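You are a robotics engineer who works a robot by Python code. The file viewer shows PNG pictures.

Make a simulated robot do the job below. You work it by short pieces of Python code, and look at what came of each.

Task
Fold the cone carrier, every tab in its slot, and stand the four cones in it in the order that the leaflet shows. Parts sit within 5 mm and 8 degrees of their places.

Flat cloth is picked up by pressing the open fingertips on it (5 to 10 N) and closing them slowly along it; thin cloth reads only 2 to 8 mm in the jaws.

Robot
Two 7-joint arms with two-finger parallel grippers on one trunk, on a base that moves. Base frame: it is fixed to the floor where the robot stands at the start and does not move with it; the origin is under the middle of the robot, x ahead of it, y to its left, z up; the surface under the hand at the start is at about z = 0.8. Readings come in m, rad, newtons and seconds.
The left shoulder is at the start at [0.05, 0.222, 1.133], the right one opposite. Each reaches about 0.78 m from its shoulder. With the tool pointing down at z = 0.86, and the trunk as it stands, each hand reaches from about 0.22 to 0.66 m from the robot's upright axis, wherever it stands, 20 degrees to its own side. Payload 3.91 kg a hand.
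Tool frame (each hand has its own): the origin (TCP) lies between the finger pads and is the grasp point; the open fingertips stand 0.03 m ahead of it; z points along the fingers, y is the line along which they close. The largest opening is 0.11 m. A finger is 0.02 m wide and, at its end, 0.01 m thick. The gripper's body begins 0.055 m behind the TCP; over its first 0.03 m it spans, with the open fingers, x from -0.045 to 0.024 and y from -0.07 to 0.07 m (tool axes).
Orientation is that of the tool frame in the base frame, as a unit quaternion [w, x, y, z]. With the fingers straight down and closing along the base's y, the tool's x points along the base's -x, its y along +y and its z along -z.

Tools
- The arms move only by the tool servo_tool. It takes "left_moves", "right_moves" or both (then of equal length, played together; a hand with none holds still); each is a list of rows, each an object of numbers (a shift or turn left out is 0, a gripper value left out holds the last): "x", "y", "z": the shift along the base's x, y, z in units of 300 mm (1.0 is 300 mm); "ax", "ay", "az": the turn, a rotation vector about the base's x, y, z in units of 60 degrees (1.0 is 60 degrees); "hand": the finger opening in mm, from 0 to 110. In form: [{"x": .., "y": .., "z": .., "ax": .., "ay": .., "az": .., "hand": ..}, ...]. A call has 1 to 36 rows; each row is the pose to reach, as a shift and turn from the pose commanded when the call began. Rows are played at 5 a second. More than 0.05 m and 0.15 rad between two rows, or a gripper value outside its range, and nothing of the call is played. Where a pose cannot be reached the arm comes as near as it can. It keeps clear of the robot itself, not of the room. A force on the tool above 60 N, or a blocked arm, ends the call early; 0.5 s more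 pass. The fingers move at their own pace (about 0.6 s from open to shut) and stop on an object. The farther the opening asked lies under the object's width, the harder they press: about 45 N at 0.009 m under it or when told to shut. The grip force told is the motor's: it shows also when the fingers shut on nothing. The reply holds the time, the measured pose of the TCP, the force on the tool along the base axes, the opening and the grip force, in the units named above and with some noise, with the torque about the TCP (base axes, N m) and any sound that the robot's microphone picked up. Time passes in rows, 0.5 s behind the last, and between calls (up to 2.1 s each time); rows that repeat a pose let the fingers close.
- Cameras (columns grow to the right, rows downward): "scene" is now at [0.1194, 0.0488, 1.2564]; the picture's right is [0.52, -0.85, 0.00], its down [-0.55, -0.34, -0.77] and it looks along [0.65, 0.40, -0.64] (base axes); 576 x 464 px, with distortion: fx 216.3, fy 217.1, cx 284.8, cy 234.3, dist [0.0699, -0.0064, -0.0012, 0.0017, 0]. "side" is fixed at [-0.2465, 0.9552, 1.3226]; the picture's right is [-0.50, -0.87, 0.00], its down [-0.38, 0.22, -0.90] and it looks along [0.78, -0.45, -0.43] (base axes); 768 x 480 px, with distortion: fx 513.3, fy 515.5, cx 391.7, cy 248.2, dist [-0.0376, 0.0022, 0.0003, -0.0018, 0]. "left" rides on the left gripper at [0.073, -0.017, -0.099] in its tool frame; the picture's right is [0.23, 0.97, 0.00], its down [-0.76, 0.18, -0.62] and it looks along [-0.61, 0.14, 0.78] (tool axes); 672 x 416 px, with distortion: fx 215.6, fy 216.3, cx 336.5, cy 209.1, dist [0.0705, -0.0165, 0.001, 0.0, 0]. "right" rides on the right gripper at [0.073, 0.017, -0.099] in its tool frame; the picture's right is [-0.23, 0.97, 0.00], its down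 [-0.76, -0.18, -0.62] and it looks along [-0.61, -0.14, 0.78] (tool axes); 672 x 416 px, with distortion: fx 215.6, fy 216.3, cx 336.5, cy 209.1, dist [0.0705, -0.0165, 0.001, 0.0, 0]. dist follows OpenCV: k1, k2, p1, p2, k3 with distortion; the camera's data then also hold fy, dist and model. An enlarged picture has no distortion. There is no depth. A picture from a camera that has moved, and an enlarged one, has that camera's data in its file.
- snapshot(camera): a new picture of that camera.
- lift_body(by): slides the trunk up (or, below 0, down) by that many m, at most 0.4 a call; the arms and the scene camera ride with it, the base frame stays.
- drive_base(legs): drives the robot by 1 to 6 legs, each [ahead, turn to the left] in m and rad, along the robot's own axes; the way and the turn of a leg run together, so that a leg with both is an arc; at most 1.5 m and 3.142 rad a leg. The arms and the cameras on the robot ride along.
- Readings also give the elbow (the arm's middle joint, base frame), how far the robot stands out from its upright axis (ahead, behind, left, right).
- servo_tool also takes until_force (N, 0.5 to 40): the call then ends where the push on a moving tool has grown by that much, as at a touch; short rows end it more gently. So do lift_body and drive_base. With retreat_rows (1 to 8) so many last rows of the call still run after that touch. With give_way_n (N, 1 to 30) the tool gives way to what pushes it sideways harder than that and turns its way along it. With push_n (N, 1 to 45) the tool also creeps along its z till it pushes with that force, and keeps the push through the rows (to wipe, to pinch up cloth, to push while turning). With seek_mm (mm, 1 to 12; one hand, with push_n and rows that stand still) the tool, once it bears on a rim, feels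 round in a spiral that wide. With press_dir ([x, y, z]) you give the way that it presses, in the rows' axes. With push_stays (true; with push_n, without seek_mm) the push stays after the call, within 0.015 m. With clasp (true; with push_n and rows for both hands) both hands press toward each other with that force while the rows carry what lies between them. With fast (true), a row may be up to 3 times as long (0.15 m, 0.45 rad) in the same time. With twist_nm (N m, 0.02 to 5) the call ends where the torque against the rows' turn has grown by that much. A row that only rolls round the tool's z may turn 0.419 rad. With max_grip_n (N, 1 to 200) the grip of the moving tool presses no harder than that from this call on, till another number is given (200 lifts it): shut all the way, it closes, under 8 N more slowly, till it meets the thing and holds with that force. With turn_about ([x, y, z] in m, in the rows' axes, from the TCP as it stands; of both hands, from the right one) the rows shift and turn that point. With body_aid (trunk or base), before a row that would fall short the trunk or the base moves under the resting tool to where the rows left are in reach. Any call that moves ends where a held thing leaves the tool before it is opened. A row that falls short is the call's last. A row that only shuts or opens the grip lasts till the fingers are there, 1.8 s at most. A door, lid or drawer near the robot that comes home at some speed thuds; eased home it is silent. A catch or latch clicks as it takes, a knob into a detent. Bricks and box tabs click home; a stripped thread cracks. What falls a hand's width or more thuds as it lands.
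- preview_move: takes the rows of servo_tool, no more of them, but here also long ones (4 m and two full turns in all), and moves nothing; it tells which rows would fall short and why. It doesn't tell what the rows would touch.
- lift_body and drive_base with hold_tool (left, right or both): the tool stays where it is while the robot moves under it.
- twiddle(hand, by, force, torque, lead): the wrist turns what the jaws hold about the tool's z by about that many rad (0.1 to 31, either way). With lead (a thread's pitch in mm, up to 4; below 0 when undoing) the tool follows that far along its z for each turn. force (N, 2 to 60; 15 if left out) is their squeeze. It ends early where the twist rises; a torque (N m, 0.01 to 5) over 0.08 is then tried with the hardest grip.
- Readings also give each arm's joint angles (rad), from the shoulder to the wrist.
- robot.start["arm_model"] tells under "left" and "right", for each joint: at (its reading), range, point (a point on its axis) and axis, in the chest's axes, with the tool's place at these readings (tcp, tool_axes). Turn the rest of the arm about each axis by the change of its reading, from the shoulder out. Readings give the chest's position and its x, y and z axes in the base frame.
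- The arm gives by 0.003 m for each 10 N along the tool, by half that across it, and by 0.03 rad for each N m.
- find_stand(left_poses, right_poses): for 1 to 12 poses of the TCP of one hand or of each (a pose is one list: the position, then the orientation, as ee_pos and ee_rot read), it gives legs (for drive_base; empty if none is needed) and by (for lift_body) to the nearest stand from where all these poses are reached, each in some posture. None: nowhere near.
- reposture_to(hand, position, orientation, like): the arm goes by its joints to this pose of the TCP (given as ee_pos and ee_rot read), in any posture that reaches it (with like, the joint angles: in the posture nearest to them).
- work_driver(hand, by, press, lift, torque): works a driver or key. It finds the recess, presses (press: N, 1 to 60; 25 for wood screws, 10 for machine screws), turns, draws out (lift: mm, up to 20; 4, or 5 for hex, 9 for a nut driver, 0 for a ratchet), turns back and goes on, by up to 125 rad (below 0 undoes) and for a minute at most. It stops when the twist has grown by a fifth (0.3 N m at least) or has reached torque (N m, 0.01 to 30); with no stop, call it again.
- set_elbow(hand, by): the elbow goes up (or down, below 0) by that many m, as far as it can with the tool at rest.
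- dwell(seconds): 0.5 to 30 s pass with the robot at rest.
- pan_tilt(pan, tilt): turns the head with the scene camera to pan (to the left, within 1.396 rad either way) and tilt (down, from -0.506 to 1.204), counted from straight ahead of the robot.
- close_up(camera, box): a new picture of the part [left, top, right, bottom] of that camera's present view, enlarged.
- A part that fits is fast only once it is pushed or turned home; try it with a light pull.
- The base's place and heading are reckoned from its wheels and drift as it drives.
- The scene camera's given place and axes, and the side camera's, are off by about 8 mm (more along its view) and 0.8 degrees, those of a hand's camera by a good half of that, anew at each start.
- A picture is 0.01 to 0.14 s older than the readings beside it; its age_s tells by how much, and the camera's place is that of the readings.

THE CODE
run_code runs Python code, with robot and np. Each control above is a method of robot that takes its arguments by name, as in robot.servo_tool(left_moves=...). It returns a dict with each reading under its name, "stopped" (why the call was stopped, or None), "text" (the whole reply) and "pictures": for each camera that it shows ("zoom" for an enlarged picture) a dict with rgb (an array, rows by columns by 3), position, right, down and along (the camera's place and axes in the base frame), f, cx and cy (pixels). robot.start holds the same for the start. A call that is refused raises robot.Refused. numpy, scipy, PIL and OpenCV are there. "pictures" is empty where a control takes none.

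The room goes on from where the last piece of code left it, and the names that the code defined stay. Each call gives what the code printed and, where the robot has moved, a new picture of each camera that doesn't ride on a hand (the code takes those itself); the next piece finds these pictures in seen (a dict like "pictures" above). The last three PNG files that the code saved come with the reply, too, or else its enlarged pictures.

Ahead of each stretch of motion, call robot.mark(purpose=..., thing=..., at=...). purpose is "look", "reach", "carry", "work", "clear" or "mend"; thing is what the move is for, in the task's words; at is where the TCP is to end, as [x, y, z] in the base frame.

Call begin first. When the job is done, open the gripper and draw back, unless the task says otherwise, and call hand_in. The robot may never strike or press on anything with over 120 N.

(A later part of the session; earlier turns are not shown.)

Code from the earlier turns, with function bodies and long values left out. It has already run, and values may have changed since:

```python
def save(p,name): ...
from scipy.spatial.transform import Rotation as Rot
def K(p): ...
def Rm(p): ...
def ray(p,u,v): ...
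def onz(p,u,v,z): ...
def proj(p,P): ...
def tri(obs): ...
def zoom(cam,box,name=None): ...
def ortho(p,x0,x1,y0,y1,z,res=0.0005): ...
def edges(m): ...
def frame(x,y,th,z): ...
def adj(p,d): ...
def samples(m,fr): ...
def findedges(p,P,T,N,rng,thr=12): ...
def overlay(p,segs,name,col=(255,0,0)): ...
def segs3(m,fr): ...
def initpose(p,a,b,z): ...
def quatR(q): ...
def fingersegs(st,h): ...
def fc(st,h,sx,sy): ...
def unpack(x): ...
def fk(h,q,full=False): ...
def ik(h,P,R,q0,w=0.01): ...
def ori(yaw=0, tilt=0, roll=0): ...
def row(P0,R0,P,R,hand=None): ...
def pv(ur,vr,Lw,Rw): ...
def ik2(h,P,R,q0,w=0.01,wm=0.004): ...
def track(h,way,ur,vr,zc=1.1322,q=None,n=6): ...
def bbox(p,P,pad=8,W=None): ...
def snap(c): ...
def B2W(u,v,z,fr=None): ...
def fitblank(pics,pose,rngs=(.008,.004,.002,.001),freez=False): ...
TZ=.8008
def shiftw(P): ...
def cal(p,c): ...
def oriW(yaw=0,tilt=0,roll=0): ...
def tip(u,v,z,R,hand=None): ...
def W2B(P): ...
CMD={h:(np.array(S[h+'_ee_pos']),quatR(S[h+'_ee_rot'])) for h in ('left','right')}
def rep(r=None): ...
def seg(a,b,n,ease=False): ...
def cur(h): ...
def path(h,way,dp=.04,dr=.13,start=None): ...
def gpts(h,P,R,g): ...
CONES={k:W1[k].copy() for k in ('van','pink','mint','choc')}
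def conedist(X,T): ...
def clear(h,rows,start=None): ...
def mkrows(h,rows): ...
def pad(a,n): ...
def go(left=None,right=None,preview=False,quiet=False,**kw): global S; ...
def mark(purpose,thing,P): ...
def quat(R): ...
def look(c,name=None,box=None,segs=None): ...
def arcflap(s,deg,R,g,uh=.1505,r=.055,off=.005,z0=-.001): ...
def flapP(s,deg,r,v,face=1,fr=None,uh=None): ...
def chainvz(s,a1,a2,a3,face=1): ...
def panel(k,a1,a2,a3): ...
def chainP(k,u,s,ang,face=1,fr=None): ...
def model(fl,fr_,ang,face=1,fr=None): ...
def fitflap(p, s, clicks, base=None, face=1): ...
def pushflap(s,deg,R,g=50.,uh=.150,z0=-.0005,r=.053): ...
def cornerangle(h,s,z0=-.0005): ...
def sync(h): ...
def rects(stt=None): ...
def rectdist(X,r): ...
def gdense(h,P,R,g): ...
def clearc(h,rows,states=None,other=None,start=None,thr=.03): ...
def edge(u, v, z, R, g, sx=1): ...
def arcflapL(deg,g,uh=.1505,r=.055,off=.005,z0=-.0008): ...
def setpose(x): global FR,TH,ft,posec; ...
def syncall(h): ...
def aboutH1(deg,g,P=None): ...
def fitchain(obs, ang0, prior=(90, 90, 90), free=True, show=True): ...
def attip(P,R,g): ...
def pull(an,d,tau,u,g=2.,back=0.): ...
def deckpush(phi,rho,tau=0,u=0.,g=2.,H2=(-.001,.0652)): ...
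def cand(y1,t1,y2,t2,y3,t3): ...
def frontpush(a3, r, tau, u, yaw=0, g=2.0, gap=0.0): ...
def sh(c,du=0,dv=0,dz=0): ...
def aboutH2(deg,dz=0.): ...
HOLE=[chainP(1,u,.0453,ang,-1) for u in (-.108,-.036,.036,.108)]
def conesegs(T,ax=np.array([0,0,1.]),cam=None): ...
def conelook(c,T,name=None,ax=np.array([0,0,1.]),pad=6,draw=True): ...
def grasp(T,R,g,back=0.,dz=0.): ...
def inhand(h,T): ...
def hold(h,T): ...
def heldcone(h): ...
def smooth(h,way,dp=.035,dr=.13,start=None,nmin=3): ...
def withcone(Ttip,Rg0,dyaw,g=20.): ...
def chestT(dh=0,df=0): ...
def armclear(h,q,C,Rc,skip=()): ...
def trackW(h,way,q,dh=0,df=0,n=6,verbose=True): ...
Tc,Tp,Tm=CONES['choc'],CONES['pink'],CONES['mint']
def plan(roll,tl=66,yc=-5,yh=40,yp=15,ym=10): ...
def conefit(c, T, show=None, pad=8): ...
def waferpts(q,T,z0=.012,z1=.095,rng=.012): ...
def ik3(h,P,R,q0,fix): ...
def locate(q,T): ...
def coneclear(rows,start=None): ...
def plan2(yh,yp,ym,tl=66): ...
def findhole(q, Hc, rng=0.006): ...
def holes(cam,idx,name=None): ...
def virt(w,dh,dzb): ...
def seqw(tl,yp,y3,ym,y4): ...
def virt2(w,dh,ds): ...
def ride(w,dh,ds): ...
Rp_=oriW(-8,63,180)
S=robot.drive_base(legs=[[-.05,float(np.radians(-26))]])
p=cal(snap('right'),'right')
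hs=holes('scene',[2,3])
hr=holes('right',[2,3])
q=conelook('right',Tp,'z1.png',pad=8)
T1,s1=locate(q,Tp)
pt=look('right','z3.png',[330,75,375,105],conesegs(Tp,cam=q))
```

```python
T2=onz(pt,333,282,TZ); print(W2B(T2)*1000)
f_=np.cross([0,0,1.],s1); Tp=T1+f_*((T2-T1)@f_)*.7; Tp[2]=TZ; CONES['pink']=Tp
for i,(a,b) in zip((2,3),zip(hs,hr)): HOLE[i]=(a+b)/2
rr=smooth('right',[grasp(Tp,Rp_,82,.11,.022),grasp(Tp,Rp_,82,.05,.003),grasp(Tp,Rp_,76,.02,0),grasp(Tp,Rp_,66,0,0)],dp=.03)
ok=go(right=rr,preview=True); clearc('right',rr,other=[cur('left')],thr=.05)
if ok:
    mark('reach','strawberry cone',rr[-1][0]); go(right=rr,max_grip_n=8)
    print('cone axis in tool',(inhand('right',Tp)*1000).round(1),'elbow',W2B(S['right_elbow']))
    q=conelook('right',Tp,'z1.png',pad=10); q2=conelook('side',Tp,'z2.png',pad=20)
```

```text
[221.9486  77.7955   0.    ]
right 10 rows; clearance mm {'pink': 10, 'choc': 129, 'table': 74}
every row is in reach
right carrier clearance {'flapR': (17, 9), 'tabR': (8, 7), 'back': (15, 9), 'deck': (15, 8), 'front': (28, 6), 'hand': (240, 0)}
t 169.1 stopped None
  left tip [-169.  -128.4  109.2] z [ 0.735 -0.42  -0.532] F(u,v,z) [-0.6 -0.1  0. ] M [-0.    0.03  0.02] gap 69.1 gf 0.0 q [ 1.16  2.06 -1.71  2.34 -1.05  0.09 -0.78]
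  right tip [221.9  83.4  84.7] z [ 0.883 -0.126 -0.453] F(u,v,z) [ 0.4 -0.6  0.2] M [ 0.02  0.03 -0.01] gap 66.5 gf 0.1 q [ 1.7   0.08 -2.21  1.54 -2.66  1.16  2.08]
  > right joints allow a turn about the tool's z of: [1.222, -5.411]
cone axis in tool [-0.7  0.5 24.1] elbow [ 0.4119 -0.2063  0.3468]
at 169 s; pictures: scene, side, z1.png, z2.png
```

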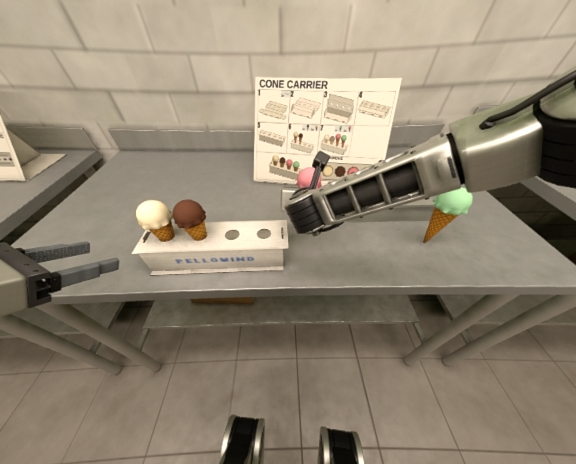

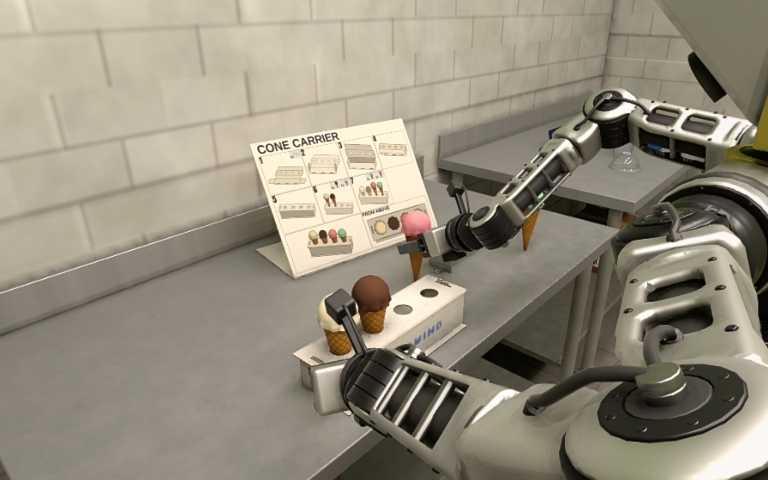

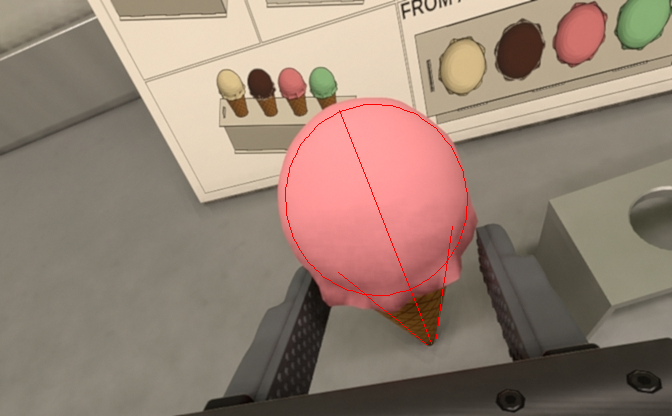

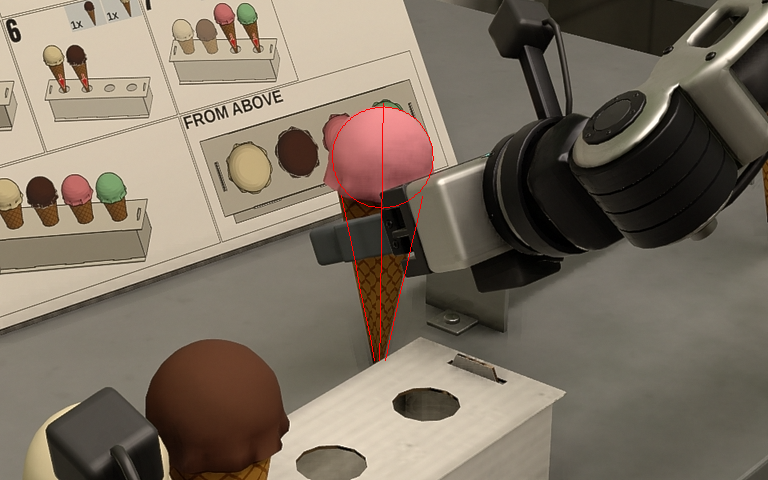

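```python
import inspect
print(CONES, Tp, Tm, HOLE)
print(cur('right'))
```

```text
{'pink': array([0.5384, 0.4404, 0.8008]), 'mint': array([0.5335, 0.1379, 0.8008]), 'van': array([0.3169, 0.713 , 0.8023]), 'choc': array([0.34  , 0.6476, 0.8023])} [0.5384 0.4404 0.8008] [0.5335 0.1379 0.8008] [array([0.3161, 0.7143, 0.8682]), array([0.3386, 0.6459, 0.8682]), array([0.3659, 0.5763, 0.8673]), array([0.3888, 0.5085, 0.8673])]
(array([0.5183, 0.4368, 0.898 ]), array([[ 0.4468,  0.177 ,  0.8769],
       [ 0.0804, -0.9842,  0.1577],
       [ 0.891 , -0.    , -0.454 ]]), 66.0)
at 169 s; pictures: none, as the robot has not moved
```

```python
c=cur('right'); mark('reach','strawberry cone',c[0])
go(right=[(c[0],c[1],20.)]*2,max_grip_n=8)
HT,HA=hold('right',Tp); print(HT,HA)
q=conelook('side',Tp,'a.png'); q=conelook('scene',Tp,'b.png')
from PIL import Image
Image.fromarray(snap('right')['rgb']).save('c.png')
```

```text
t 171.5 stopped None
  left tip [-168.9 -128.4  109.2] z [ 0.734 -0.422 -0.532] F(u,v,z) [0.6 0.5 0.3] M [0.02 0.   0.01] gap 69.1 gf 0.1 q [ 1.16  2.06 -1.71  2.34 -1.05  0.09 -0.78]
  right tip [222.1  83.4  84.8] z [ 0.883 -0.126 -0.453] F(u,v,z) [ 0.  -0.6  0.4] M [ 0.04  0.01 -0.04] gap 42.8 gf 11.8 q [ 1.7   0.08 -2.21  1.54 -2.66  1.16  2.08]
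  > right joints allow a turn about the tool's z of: [1.222, -5.411]
[-0.0782  0.0003  0.0634] [ 0.8916  0.     -0.4529]
at 172 s; pictures: scene, side, a.png, b.png, c.png
```

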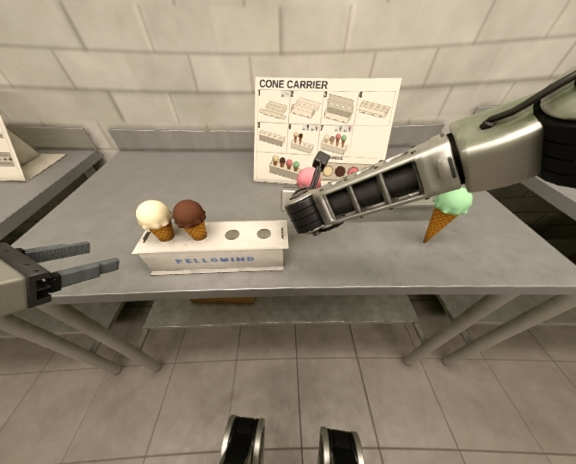

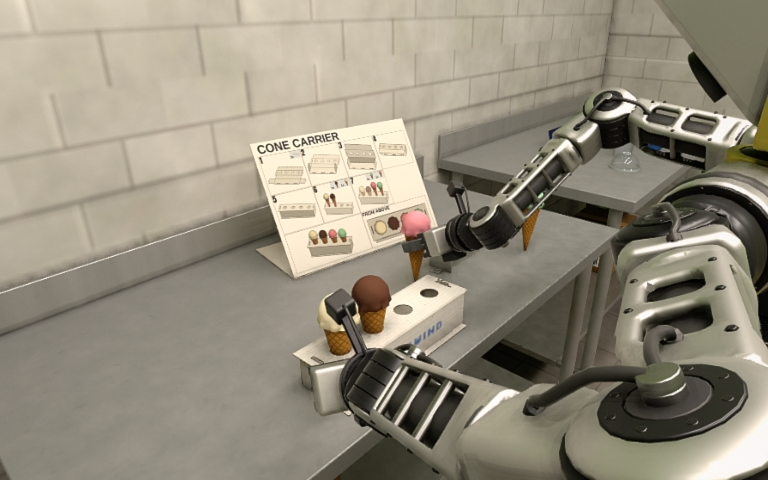

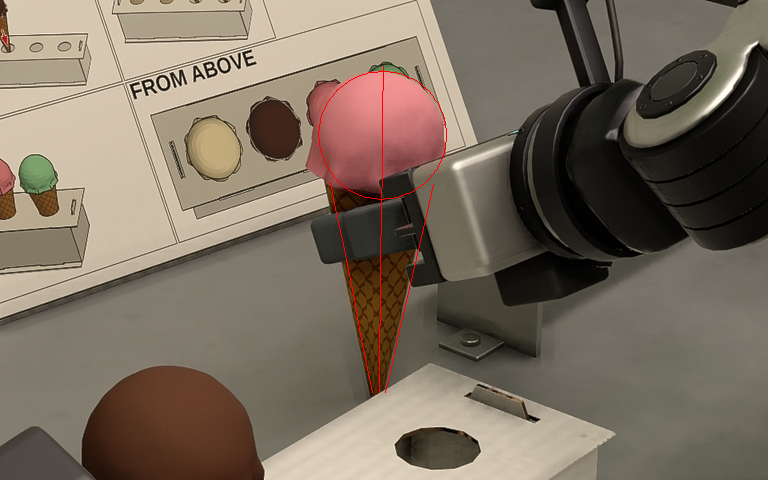

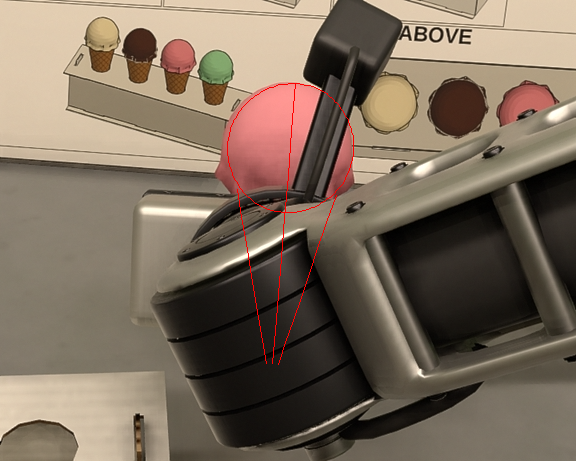

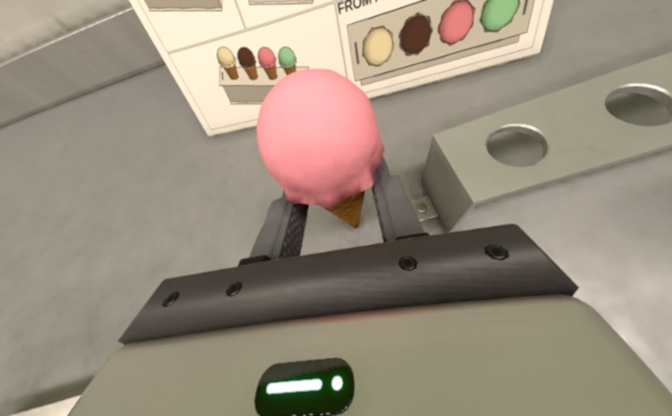

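```python
syncall('right'); Rg0=CMD['right'][1]; CONES.pop('pink',None)
hs=holes('scene',[2,3]); hd=holes('side',[2,3])
print('HOLE',[(W2B(h)*1000).round(1) for h in HOLE])
T0,_=heldcone('right'); H3=HOLE[2]*[1,1,0]+[0,0,TZ]
way=[withcone(T0+[0,0,.04],Rg0,2),withcone(T0+.15*(H3-T0)+[0,0,.088],Rg0,6),withcone(T0+.6*(H3-T0)+[0,0,.098],Rg0,16),withcone(H3+[0,0,.080],Rg0,23)]
rows=smooth('right',way,dp=.03)
print(len(rows)); ok=go(right=rows+[withcone(H3+[0,0,.04],Rg0,23),withcone(H3+[0,0,.002],Rg0,23)],preview=True); coneclear(rows)
for r_ in rows: print((W2B(r_[0]+r_[1]@HT)*1000).round(0))
```

```text
scene hole 3 [ 37.9 -44.5  66.5] 24
scene hole 4 [109.5 -44.   66.5] 24
side hole 3 [ 36.7 -43.6  66.5] 24
side hole 4 [108.4 -43.   66.5] 24
HOLE [array([-108. ,  -47.9,   67.4]), array([-36. , -47.9,  67.4]), array([ 38.6, -43.7,  66.5]), array([110.2, -43. ,  66.5])]
12
right 14 rows; clearance mm {'van': 83, 'choc': 22, 'table': 77}
every row is in reach
held cone clearance {'mint': 238, 'van': 100, 'choc': 32, 'leaf': 160}
[222.  78.   9.]
[222.  78.  29.]
[218.  76.  56.]
[202.  65.  82.]
[184.  53.  91.]
[161.  37.  95.]
[134.  20.  97.]
[109.   3.  98.]
[ 86. -13.  95.]
[ 62. -28.  89.]
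[ 46. -39.  83.]
[ 39. -44.  80.]
at 172 s; pictures: scene, side, 459_zoom.png, 461_zoom.png, 462_zoom.png
```

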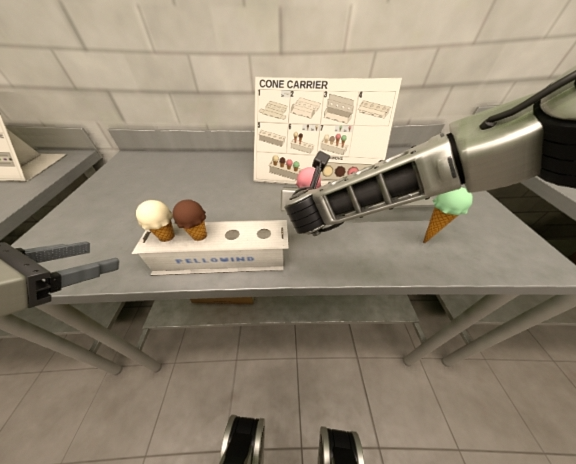

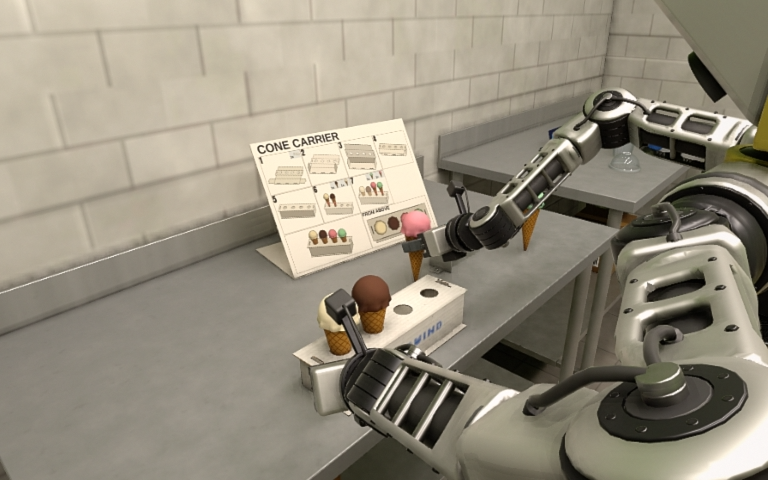

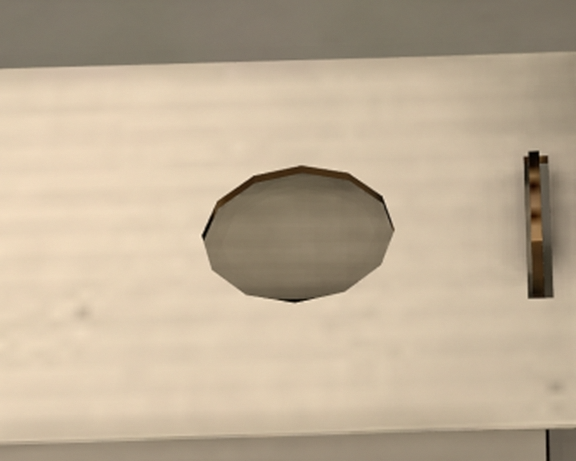

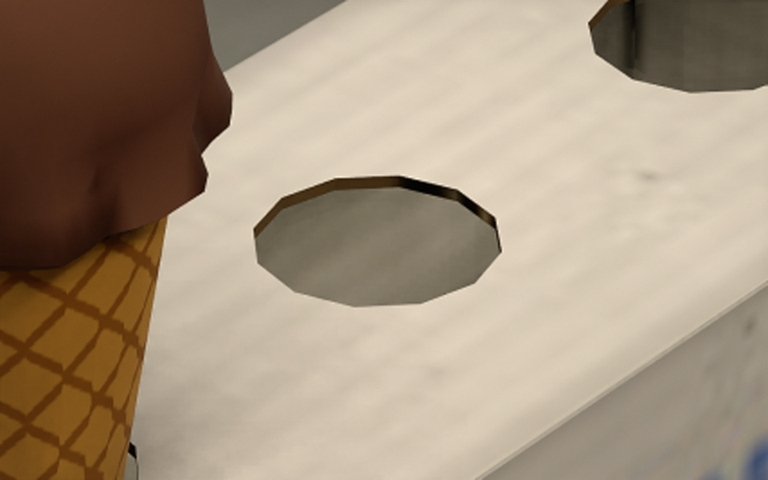

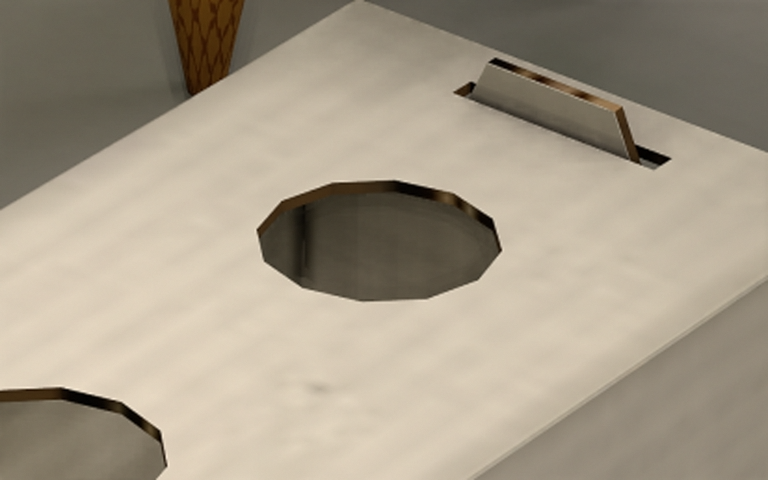

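```python
mark('carry','strawberry cone',withcone(H3+[0,0,.002],Rg0,23)[0])
go(right=rows)
T,ax=heldcone('right'); print('tip',(W2B(T)*1000).round(1),ax.round(3))
q=conelook('side',T,'a.png',ax=ax,pad=25); q2=conelook('right',T,'b.png',ax=ax,pad=25)
try:
    Ts,s=locate(q,T); print('side locate',(W2B(Ts)*1000).round(1),s.round(2))
except Exception as e: print(e)
```

```text
t 174.4 stopped None
  left tip [-168.7 -128.4  109.2] z [ 0.734 -0.422 -0.532] F(u,v,z) [-0.8  0.2 -0.5] M [ 0.04 -0.03 -0.02] gap 69.1 gf 0.1 q [ 1.15  2.06 -1.71  2.34 -1.05  0.09 -0.78]
  right tip [ 37.8 -37.1 163.3] z [ 0.858  0.234 -0.457] F(u,v,z) [-0.5 -1.1 -1.1] M [-0.02 -0.03  0.01] gap 42.8 gf 12.1 q [ 1.88 -0.15 -2.    1.79 -2.55  1.23  2.  ]
  > right joints allow a turn about the tool's z of: [1.396, -1.047]
tip [ 39.4 -42.9  78.5] [ 0.005 -0.001  1.   ]
n 15 lateral slope [ 0.117  -0.0034] width err 0.0002
side locate [ 38.4 -41.8  78.5] [-0.52 -0.86  0.  ]
at 174 s; pictures: scene, side, a.png, b.png
```

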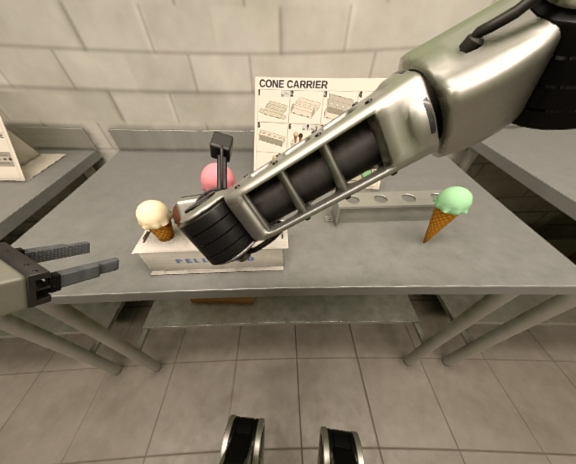

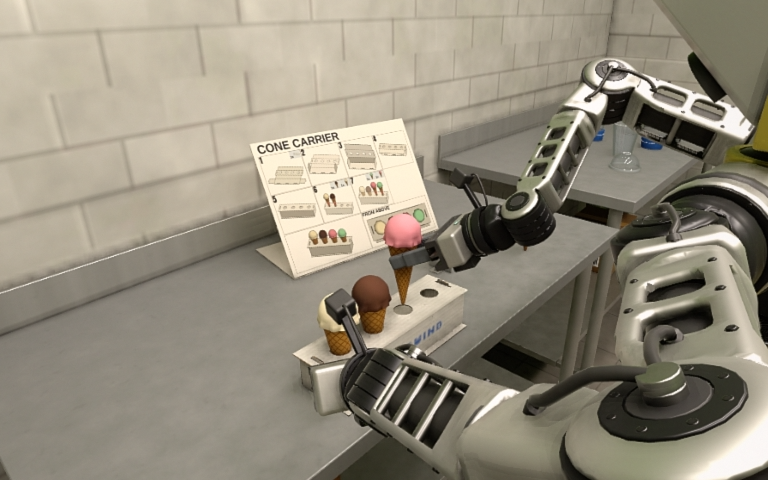

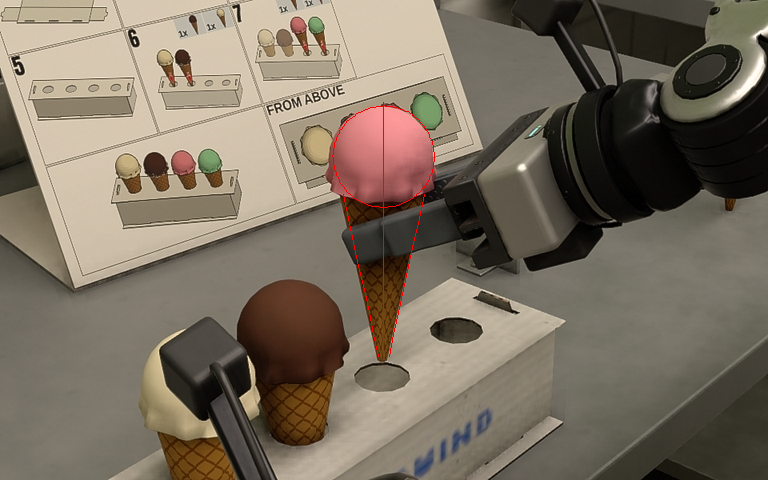

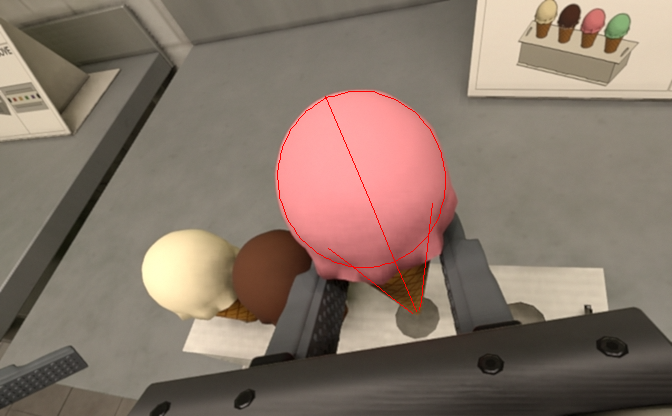

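```python
hr=holes('right',[2])
tgt=H3+B2W(np.array([-0.0005,-0.0005,0]))-B2W(np.zeros(3)) if False else H3
c=cur('right'); T,ax=heldcone('right')
d=(H3-T)*[1,1,0]*.6
rows=smooth('right',[(c[0]+d+[0,0,-.035],c[1],20.),(c[0]+d+[0,0,(TZ+.009)-T[2]],c[1],20.)],dp=.025)
go(right=[(r_[0],r_[1],43.) for r_ in rows],preview=True)
go(right=rows)
T,ax=heldcone('right'); print('tip',(W2B(T)*1000).round(1),ax.round(3))
q=conelook('side',T,'a.png',ax=ax,pad=25); q2=conelook('right',T,'b.png',ax=ax,pad=25)
```

```text
right hole 3 [ 38.3 -42.7  66.5] 19
right 5 rows; clearance mm {'van': 79, 'choc': 10, 'table': 86}
every row is in reach
t 175.8 stopped None
  left tip [-168.8 -128.5  109.2] z [ 0.733 -0.422 -0.534] F(u,v,z) [ 0.5  0.9 -0.3] M [0.01 0.02 0.02] gap 69.1 gf 0.1 q [ 1.14  2.06 -1.69  2.35 -1.05  0.1  -0.78]
  right tip [ 36.8 -37.8  93.8] z [ 0.857  0.236 -0.458] F(u,v,z) [-0.6 -0.2 -0.5] M [-0.   -0.01 -0.03] gap 42.8 gf 11.7 q [ 1.76 -0.22 -2.13  1.72 -2.68  1.23  2.1 ]
  > right joints allow a turn about the tool's z of: [1.222, -0.873]
tip [ 38.2 -43.7   9. ] [ 0.008 -0.002  1.   ]
at 176 s; pictures: scene, side, a.png, b.png
```

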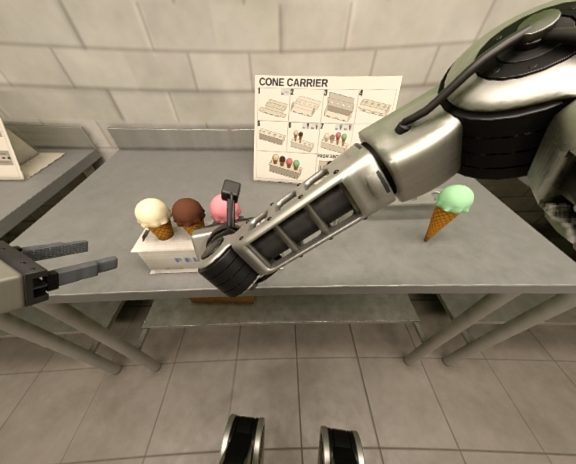

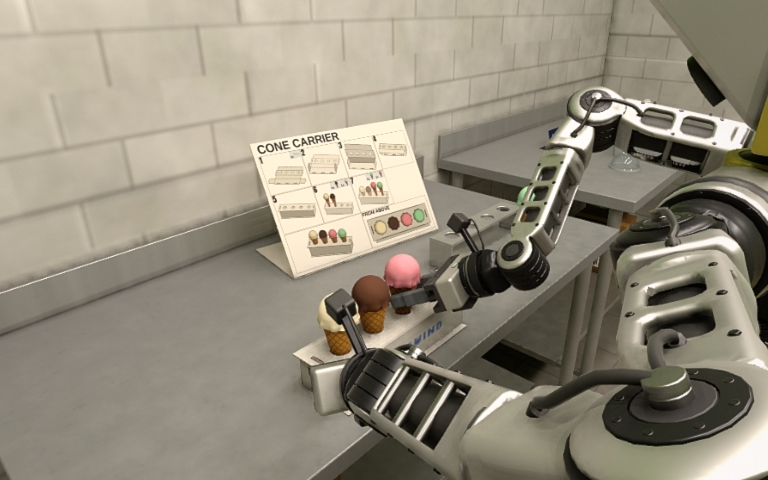

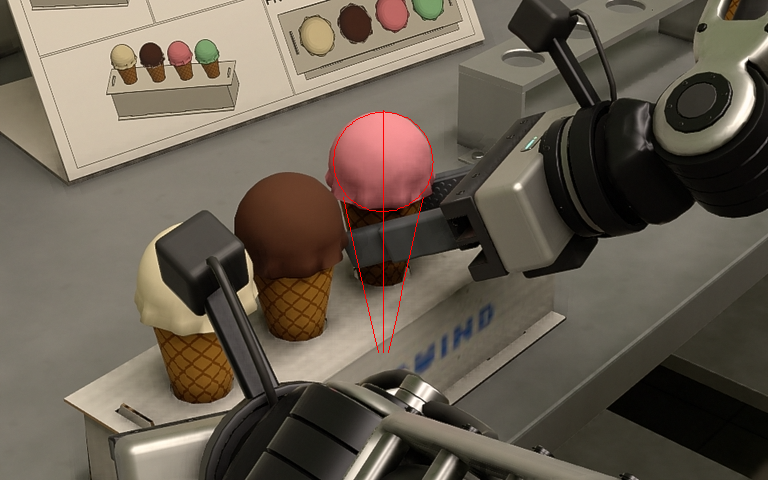

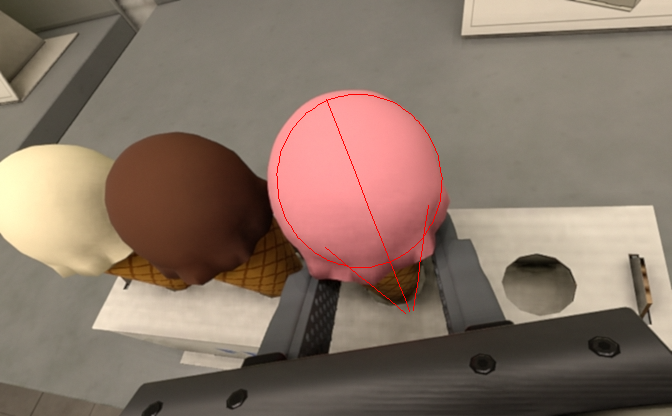

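```python
c=cur('right')
go(right=[(c[0]+[0,0,-.003],c[1],20.),(c[0]+[0,0,-.0055],c[1],20.),(c[0]+[0,0,-.0075],c[1],20.)],until_force=2)
T,ax=heldcone('right'); print('tip',(W2B(T)*1000).round(1),ax.round(3))
q=conelook('side',T,'a.png',ax=ax,pad=25); q2=conelook('right',T,'b.png',ax=ax,pad=25)
```

```text
t 176.7 stopped None
  left tip [-168.7 -128.3  109.3] z [ 0.734 -0.425 -0.53 ] F(u,v,z) [-0.1 -1.1  0.3] M [-0.03  0.02  0.01] gap 69.1 gf 0.1 q [ 1.14  2.06 -1.69  2.35 -1.05  0.1  -0.78]
  right tip [ 36.9 -36.9  87.1] z [ 0.858  0.234 -0.457] F(u,v,z) [-0.1  0.7 -1.1] M [-0.03 -0.    0.02] gap 42.8 gf 11.2 q [ 1.74 -0.22 -2.14  1.72 -2.7   1.23  2.11]
  > right joints allow a turn about the tool's z of: [1.047, -5.411]
tip [ 38.5 -42.7   2.3] [ 0.005 -0.001  1.   ]
at 177 s; pictures: scene, side, a.png, b.png
```

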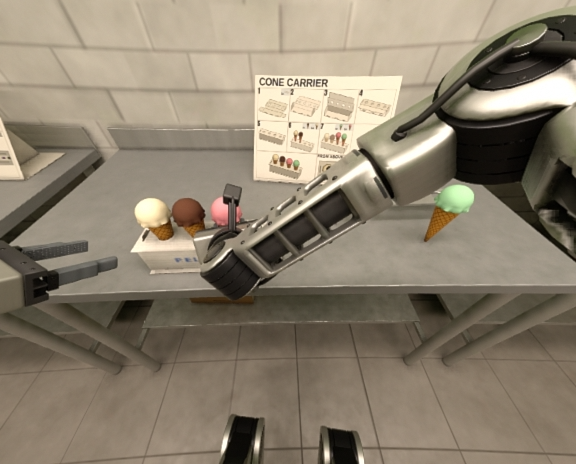

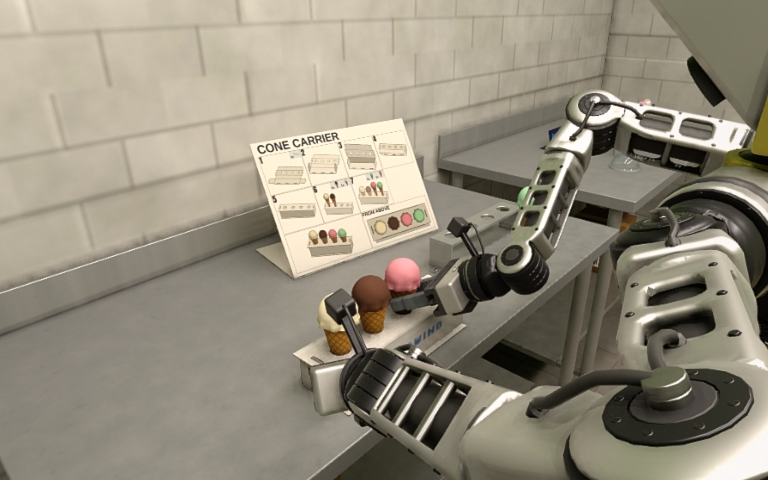

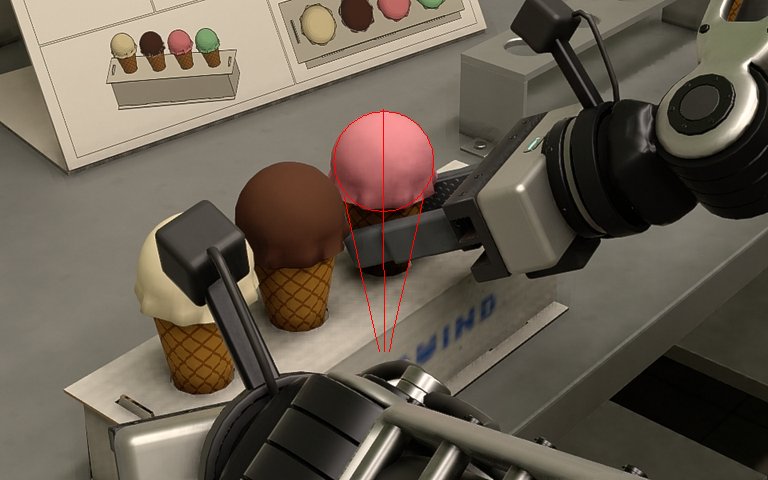

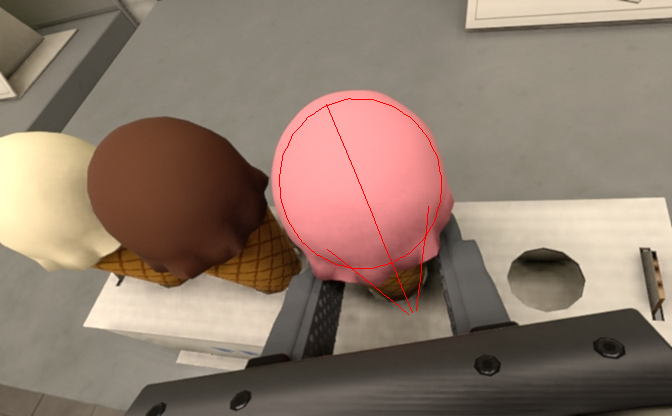

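```python
r_=robot.snapshot(camera='right'); print(r_.keys())
p=r_['pictures']['right']; R=quatR(S['right_ee_rot']); print(R.T@(np.array(p['position'])-np.array(S['right_ee_pos'])))
Tm=CONES['mint']; print(W2B(Tm)*1000)
q=conelook('scene',Tm,'a.png'); 
try:
    T1,s=locate(q,Tm); print((W2B(T1)*1000).round(1),s.round(2))
except Exception as e: print(e)
```

```text
dict_keys(['stopped', 'text', 'taken', 'pictures'])
[ 0.0741  0.0179 -0.1005]
[507.456  -21.3011   0.    ]
n 16 lateral slope [-0.0026  0.0001] width err 0.0003
[508.9 -22.7   0. ] [-0.44 -0.9   0.  ]
at 177 s; pictures: a.png
```

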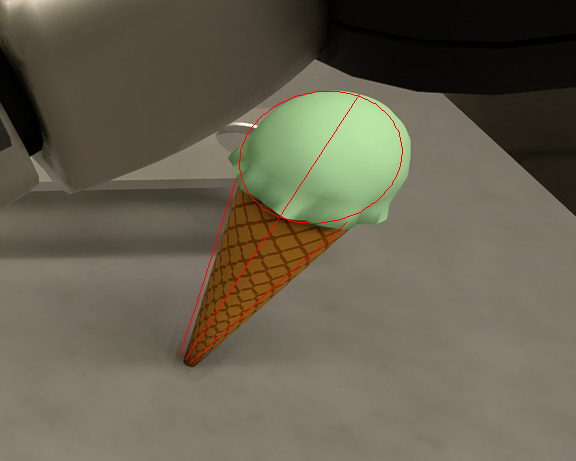

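```python
Tt=onz(q,189.5,363,TZ); print('tip',(W2B(Tt)*1000).round(1))
Tm=(T1+Tt)/2; Tm[2]=TZ; CONES['mint']=Tm; print(W2B(Tm)*1000)
Tpk,_=heldcone('right'); CONES['pink']=Tpk.copy()
c=cur('right'); hz=c[1][:,2]*[1,1,0]; hz/=np.linalg.norm(hz)
Rm_=oriW(-38,63,180)
rel=[(c[0],c[1],55.)]*2
way=[(c[0]-.03*hz+[0,0,.001],c[1],55.),(c[0]-.06*hz+[0,0,.012],c[1],56.),tip(.10,-.115,.125,oriW(8,63,180),60.),tip(.28,-.115,.125,oriW(-14,63,180),66.),grasp(Tm,Rm_,70.,back=.11,dz=.015),grasp(Tm,Rm_,70.,back=.065,dz=0.)]
rows=smooth('right',way,dp=.04,start=rel[-1])
print(len(rows))
ok=go(right=rel+rows+[grasp(Tm,Rm_,70.,back=.03),grasp(Tm,Rm_,70.)],preview=True)
for r_ in rows: print((W2B(r_[0]+.03*r_[1][:,2])*1000).round(0),round(r_[2]))
```

```text
tip [508.3 -23.7   0. ]
[508.6444 -23.2209   0.    ]
15
right 19 rows; clearance mm {'mint': 11, 'van': 75, 'choc': 14, 'pink': 0, 'table': 74}
every row is in reach
[ 39. -50.  88.] 55
[ 46. -76.  90.] 55
[  62. -101.  107.] 57
[  97. -114.  125.] 60
[ 134. -121.  125.] 61
[ 174. -122.  125.] 63
[ 215. -120.  125.] 64
[ 257. -116.  125.] 65
[ 297. -115.  125.] 66
[ 341. -116.  121.] 67
[ 385. -117.  114.] 68
[ 423. -113.  105.] 69
[ 451. -100.   96.] 70
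[466. -80.  88.] 70
[472. -70.  84.] 70
at 177 s; pictures: scene, side
```

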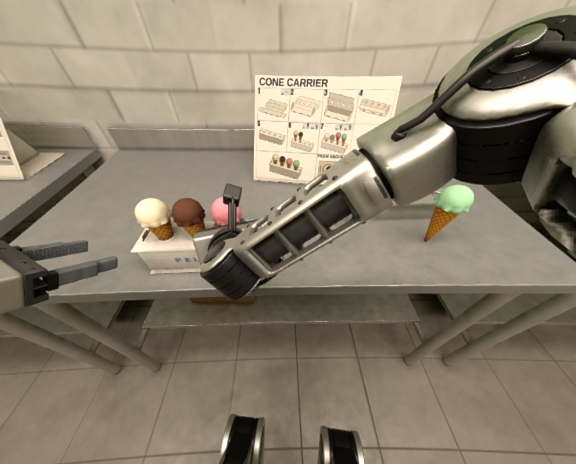

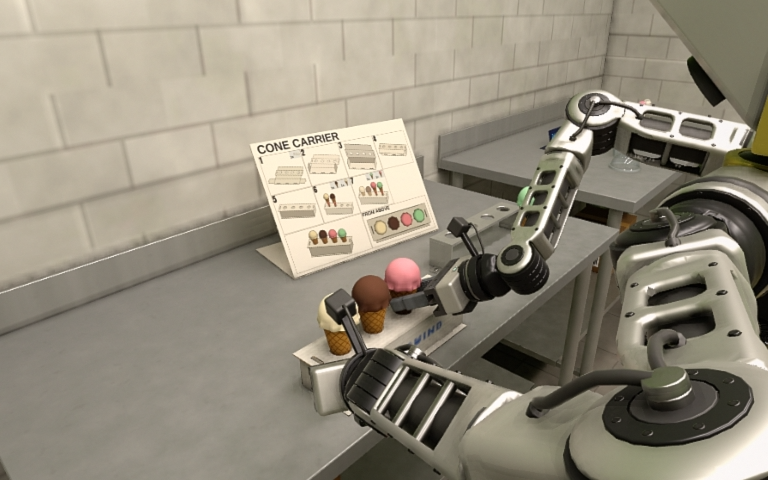

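```python
clear('right',rows,start=rel[-1]); clear('right',rows[2:],start=rows[1])
mark('clear','strawberry cone',rows[2][0])
go(right=rel+rows[:0],quiet=True) if False else None
go(right=rel)
q=conelook('right',Tpk,'a.png',pad=25); q=conelook('side',Tpk,'b.png',pad=25)
```

```text
right 15 rows; clearance mm {'mint': 40, 'van': 77, 'choc': 16, 'pink': 5, 'table': 74}
right 13 rows; clearance mm {'mint': 40, 'van': 95, 'choc': 36, 'pink': 20, 'table': 74}
t 177.5 stopped None
  left tip [-168.8 -128.4  109.3] z [ 0.734 -0.425 -0.53 ] F(u,v,z) [ 0.1  0.4 -0.9] M [ 0.03 -0.01  0.  ] gap 69.1 gf 0.1 q [ 1.14  2.06 -1.69  2.35 -1.05  0.1  -0.78]
  right tip [ 37.  -36.9  87.1] z [ 0.858  0.236 -0.455] F(u,v,z) [-1.   0.4  0.3] M [ 0.   -0.03 -0.01] gap 54.6 gf 0.2 q [ 1.74 -0.22 -2.14  1.72 -2.7   1.23  2.11]
  > right joints allow a turn about the tool's z of: [1.047, -5.411]
at 178 s; pictures: scene, side, a.png, b.png
```

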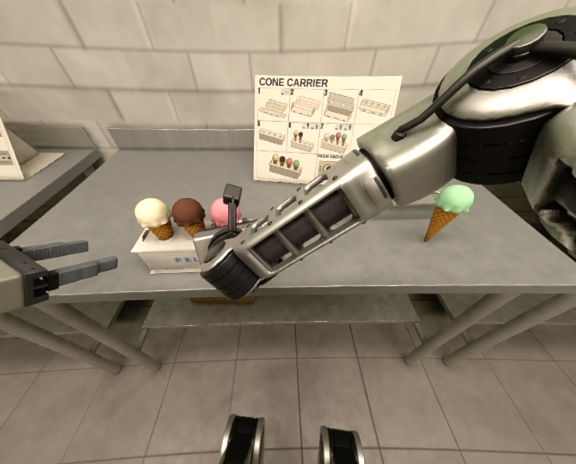

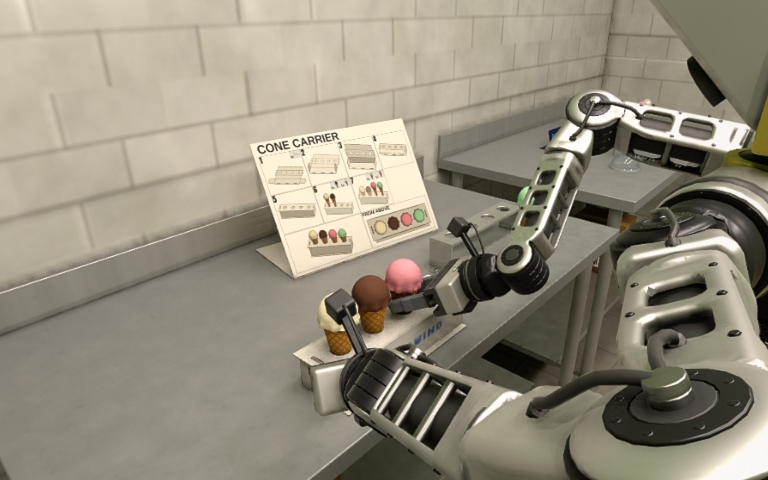

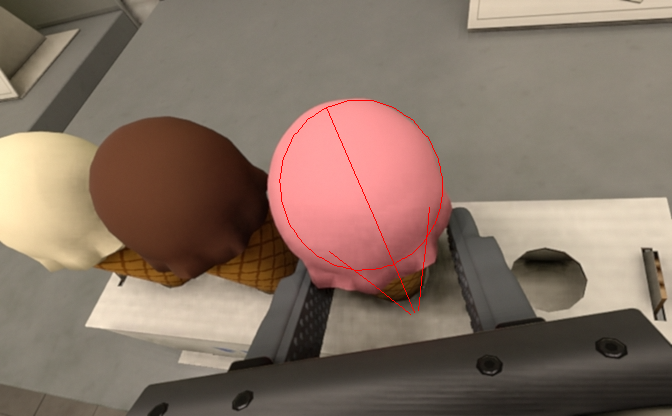

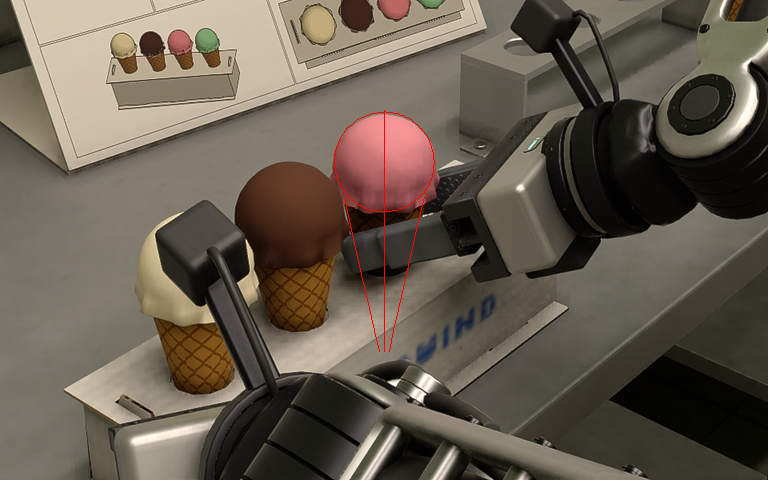

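```python
mark('reach','mint cone',grasp(Tm,Rm_,70.)[0])
go(right=rows)
q=conelook('right',Tm,'a.png',pad=10)
T1,s=locate(q,Tm); print('right',(W2B(T1)*1000).round(1),s.round(2))
q2=conelook('side',Tpk,'b.png',pad=40,draw=False)
try:
    q3=conelook('scene',Tm,'c.png')
except Exception as e: print(e)
```

```text
t 180.9 stopped None
  left tip [-168.9 -128.4  109.3] z [ 0.734 -0.425 -0.53 ] F(u,v,z) [-0.  -0.7  0.1] M [-0.01 -0.02  0.  ] gap 69.1 gf 0.1 q [ 1.15  2.06 -1.7   2.34 -1.05  0.09 -0.78]
  right tip [474.1 -67.7  82. ] z [ 0.701 -0.547 -0.458] F(u,v,z) [ 0.2 -0.7  0.2] M [ 0.01 -0.   -0.01] gap 69.6 gf 0.0 q [ 1.84  0.64 -2.43  2.16 -2.7   1.6   2.4 ]
  > right joints allow a turn about the tool's z of: [0.873, -5.411]
n 16 lateral slope [-0.002   0.0001] width err -0.0005
right [509.6 -23.8   0. ] [-0.23 -0.97  0.  ]
at 181 s; pictures: scene, side, a.png, b.png, c.png
```

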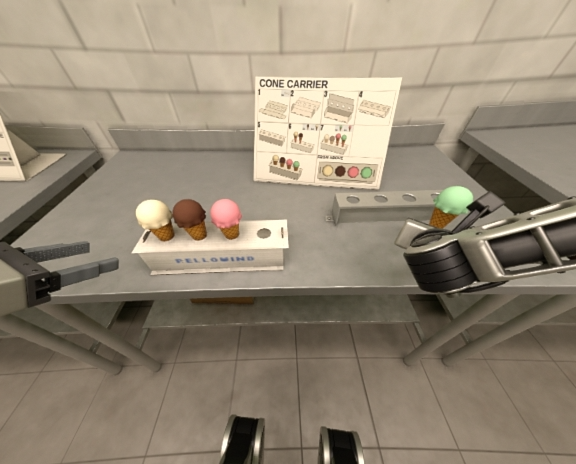

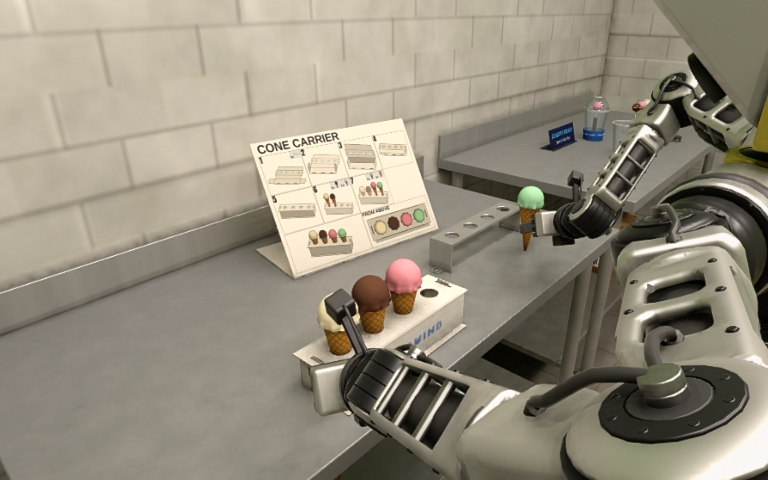

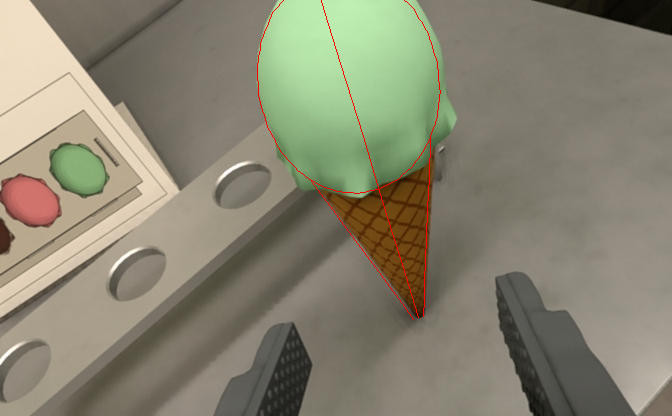

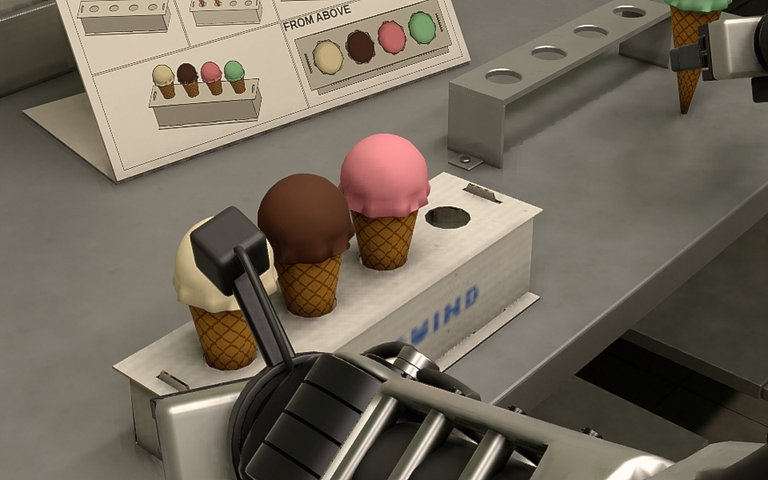

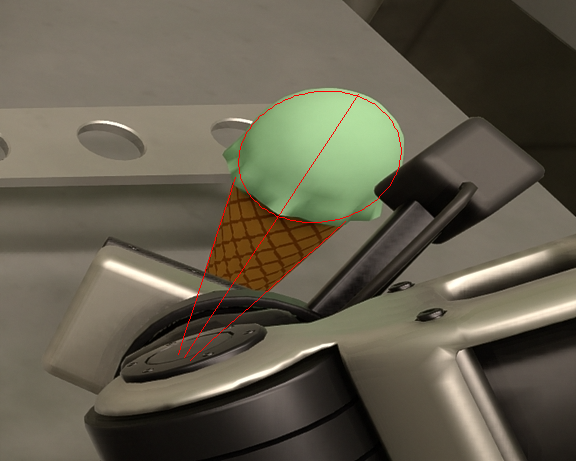

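```python
Tt=onz(q,420.5,315,TZ); print('tip',(W2B(Tt)*1000).round(1))
Tm=(T1*2+Tt)/3; Tm[2]=TZ; CONES['mint']=Tm; print(W2B(Tm)*1000)
# present tracking offset
off=np.array(S['right_ee_pos'])-CMD['right'][0]; print('off',off*1000)
G=grasp(Tm,Rm_,66.)
G=(G[0]-.5*off,G[1],G[2])
rows=smooth('right',[G],dp=.025)
if go(right=rows,preview=True):
    go(right=rows)
    print('cone axis in tool',(inhand('right',Tm)*1000).round(1))
    q=conelook('right',Tm,'a.png',pad=25); q=conelook('side',Tm,'b.png',pad=15)
```

```text
tip [510.7 -22.8   0. ]
[509.951  -23.4574   0.    ]
off [ 2.2537 -1.0445 -1.5418]
right 5 rows; clearance mm {'mint': 10, 'table': 74}
every row is in reach
t 182.4 stopped None
  left tip [-168.8 -128.3  109.3] z [ 0.735 -0.423 -0.53 ] F(u,v,z) [-1.  -0.6  0.7] M [-0.01 -0.05  0.  ] gap 69.1 gf 0.1 q [ 1.15  2.06 -1.7   2.34 -1.05  0.09 -0.78]
  right tip [514. -19.  83.] z [ 0.699 -0.548 -0.459] F(u,v,z) [-0.9  0.2 -0.8] M [-0.01  0.01  0.  ] gap 66.8 gf 0.1 q [ 1.78  0.75 -2.32  1.98 -2.76  1.43  2.2 ]
  > right joints allow a turn about the tool's z of: [0.873, -5.236]
cone axis in tool [ 0.6 -0.4 22.9]
at 182 s; pictures: scene, side, a.png, b.png
```

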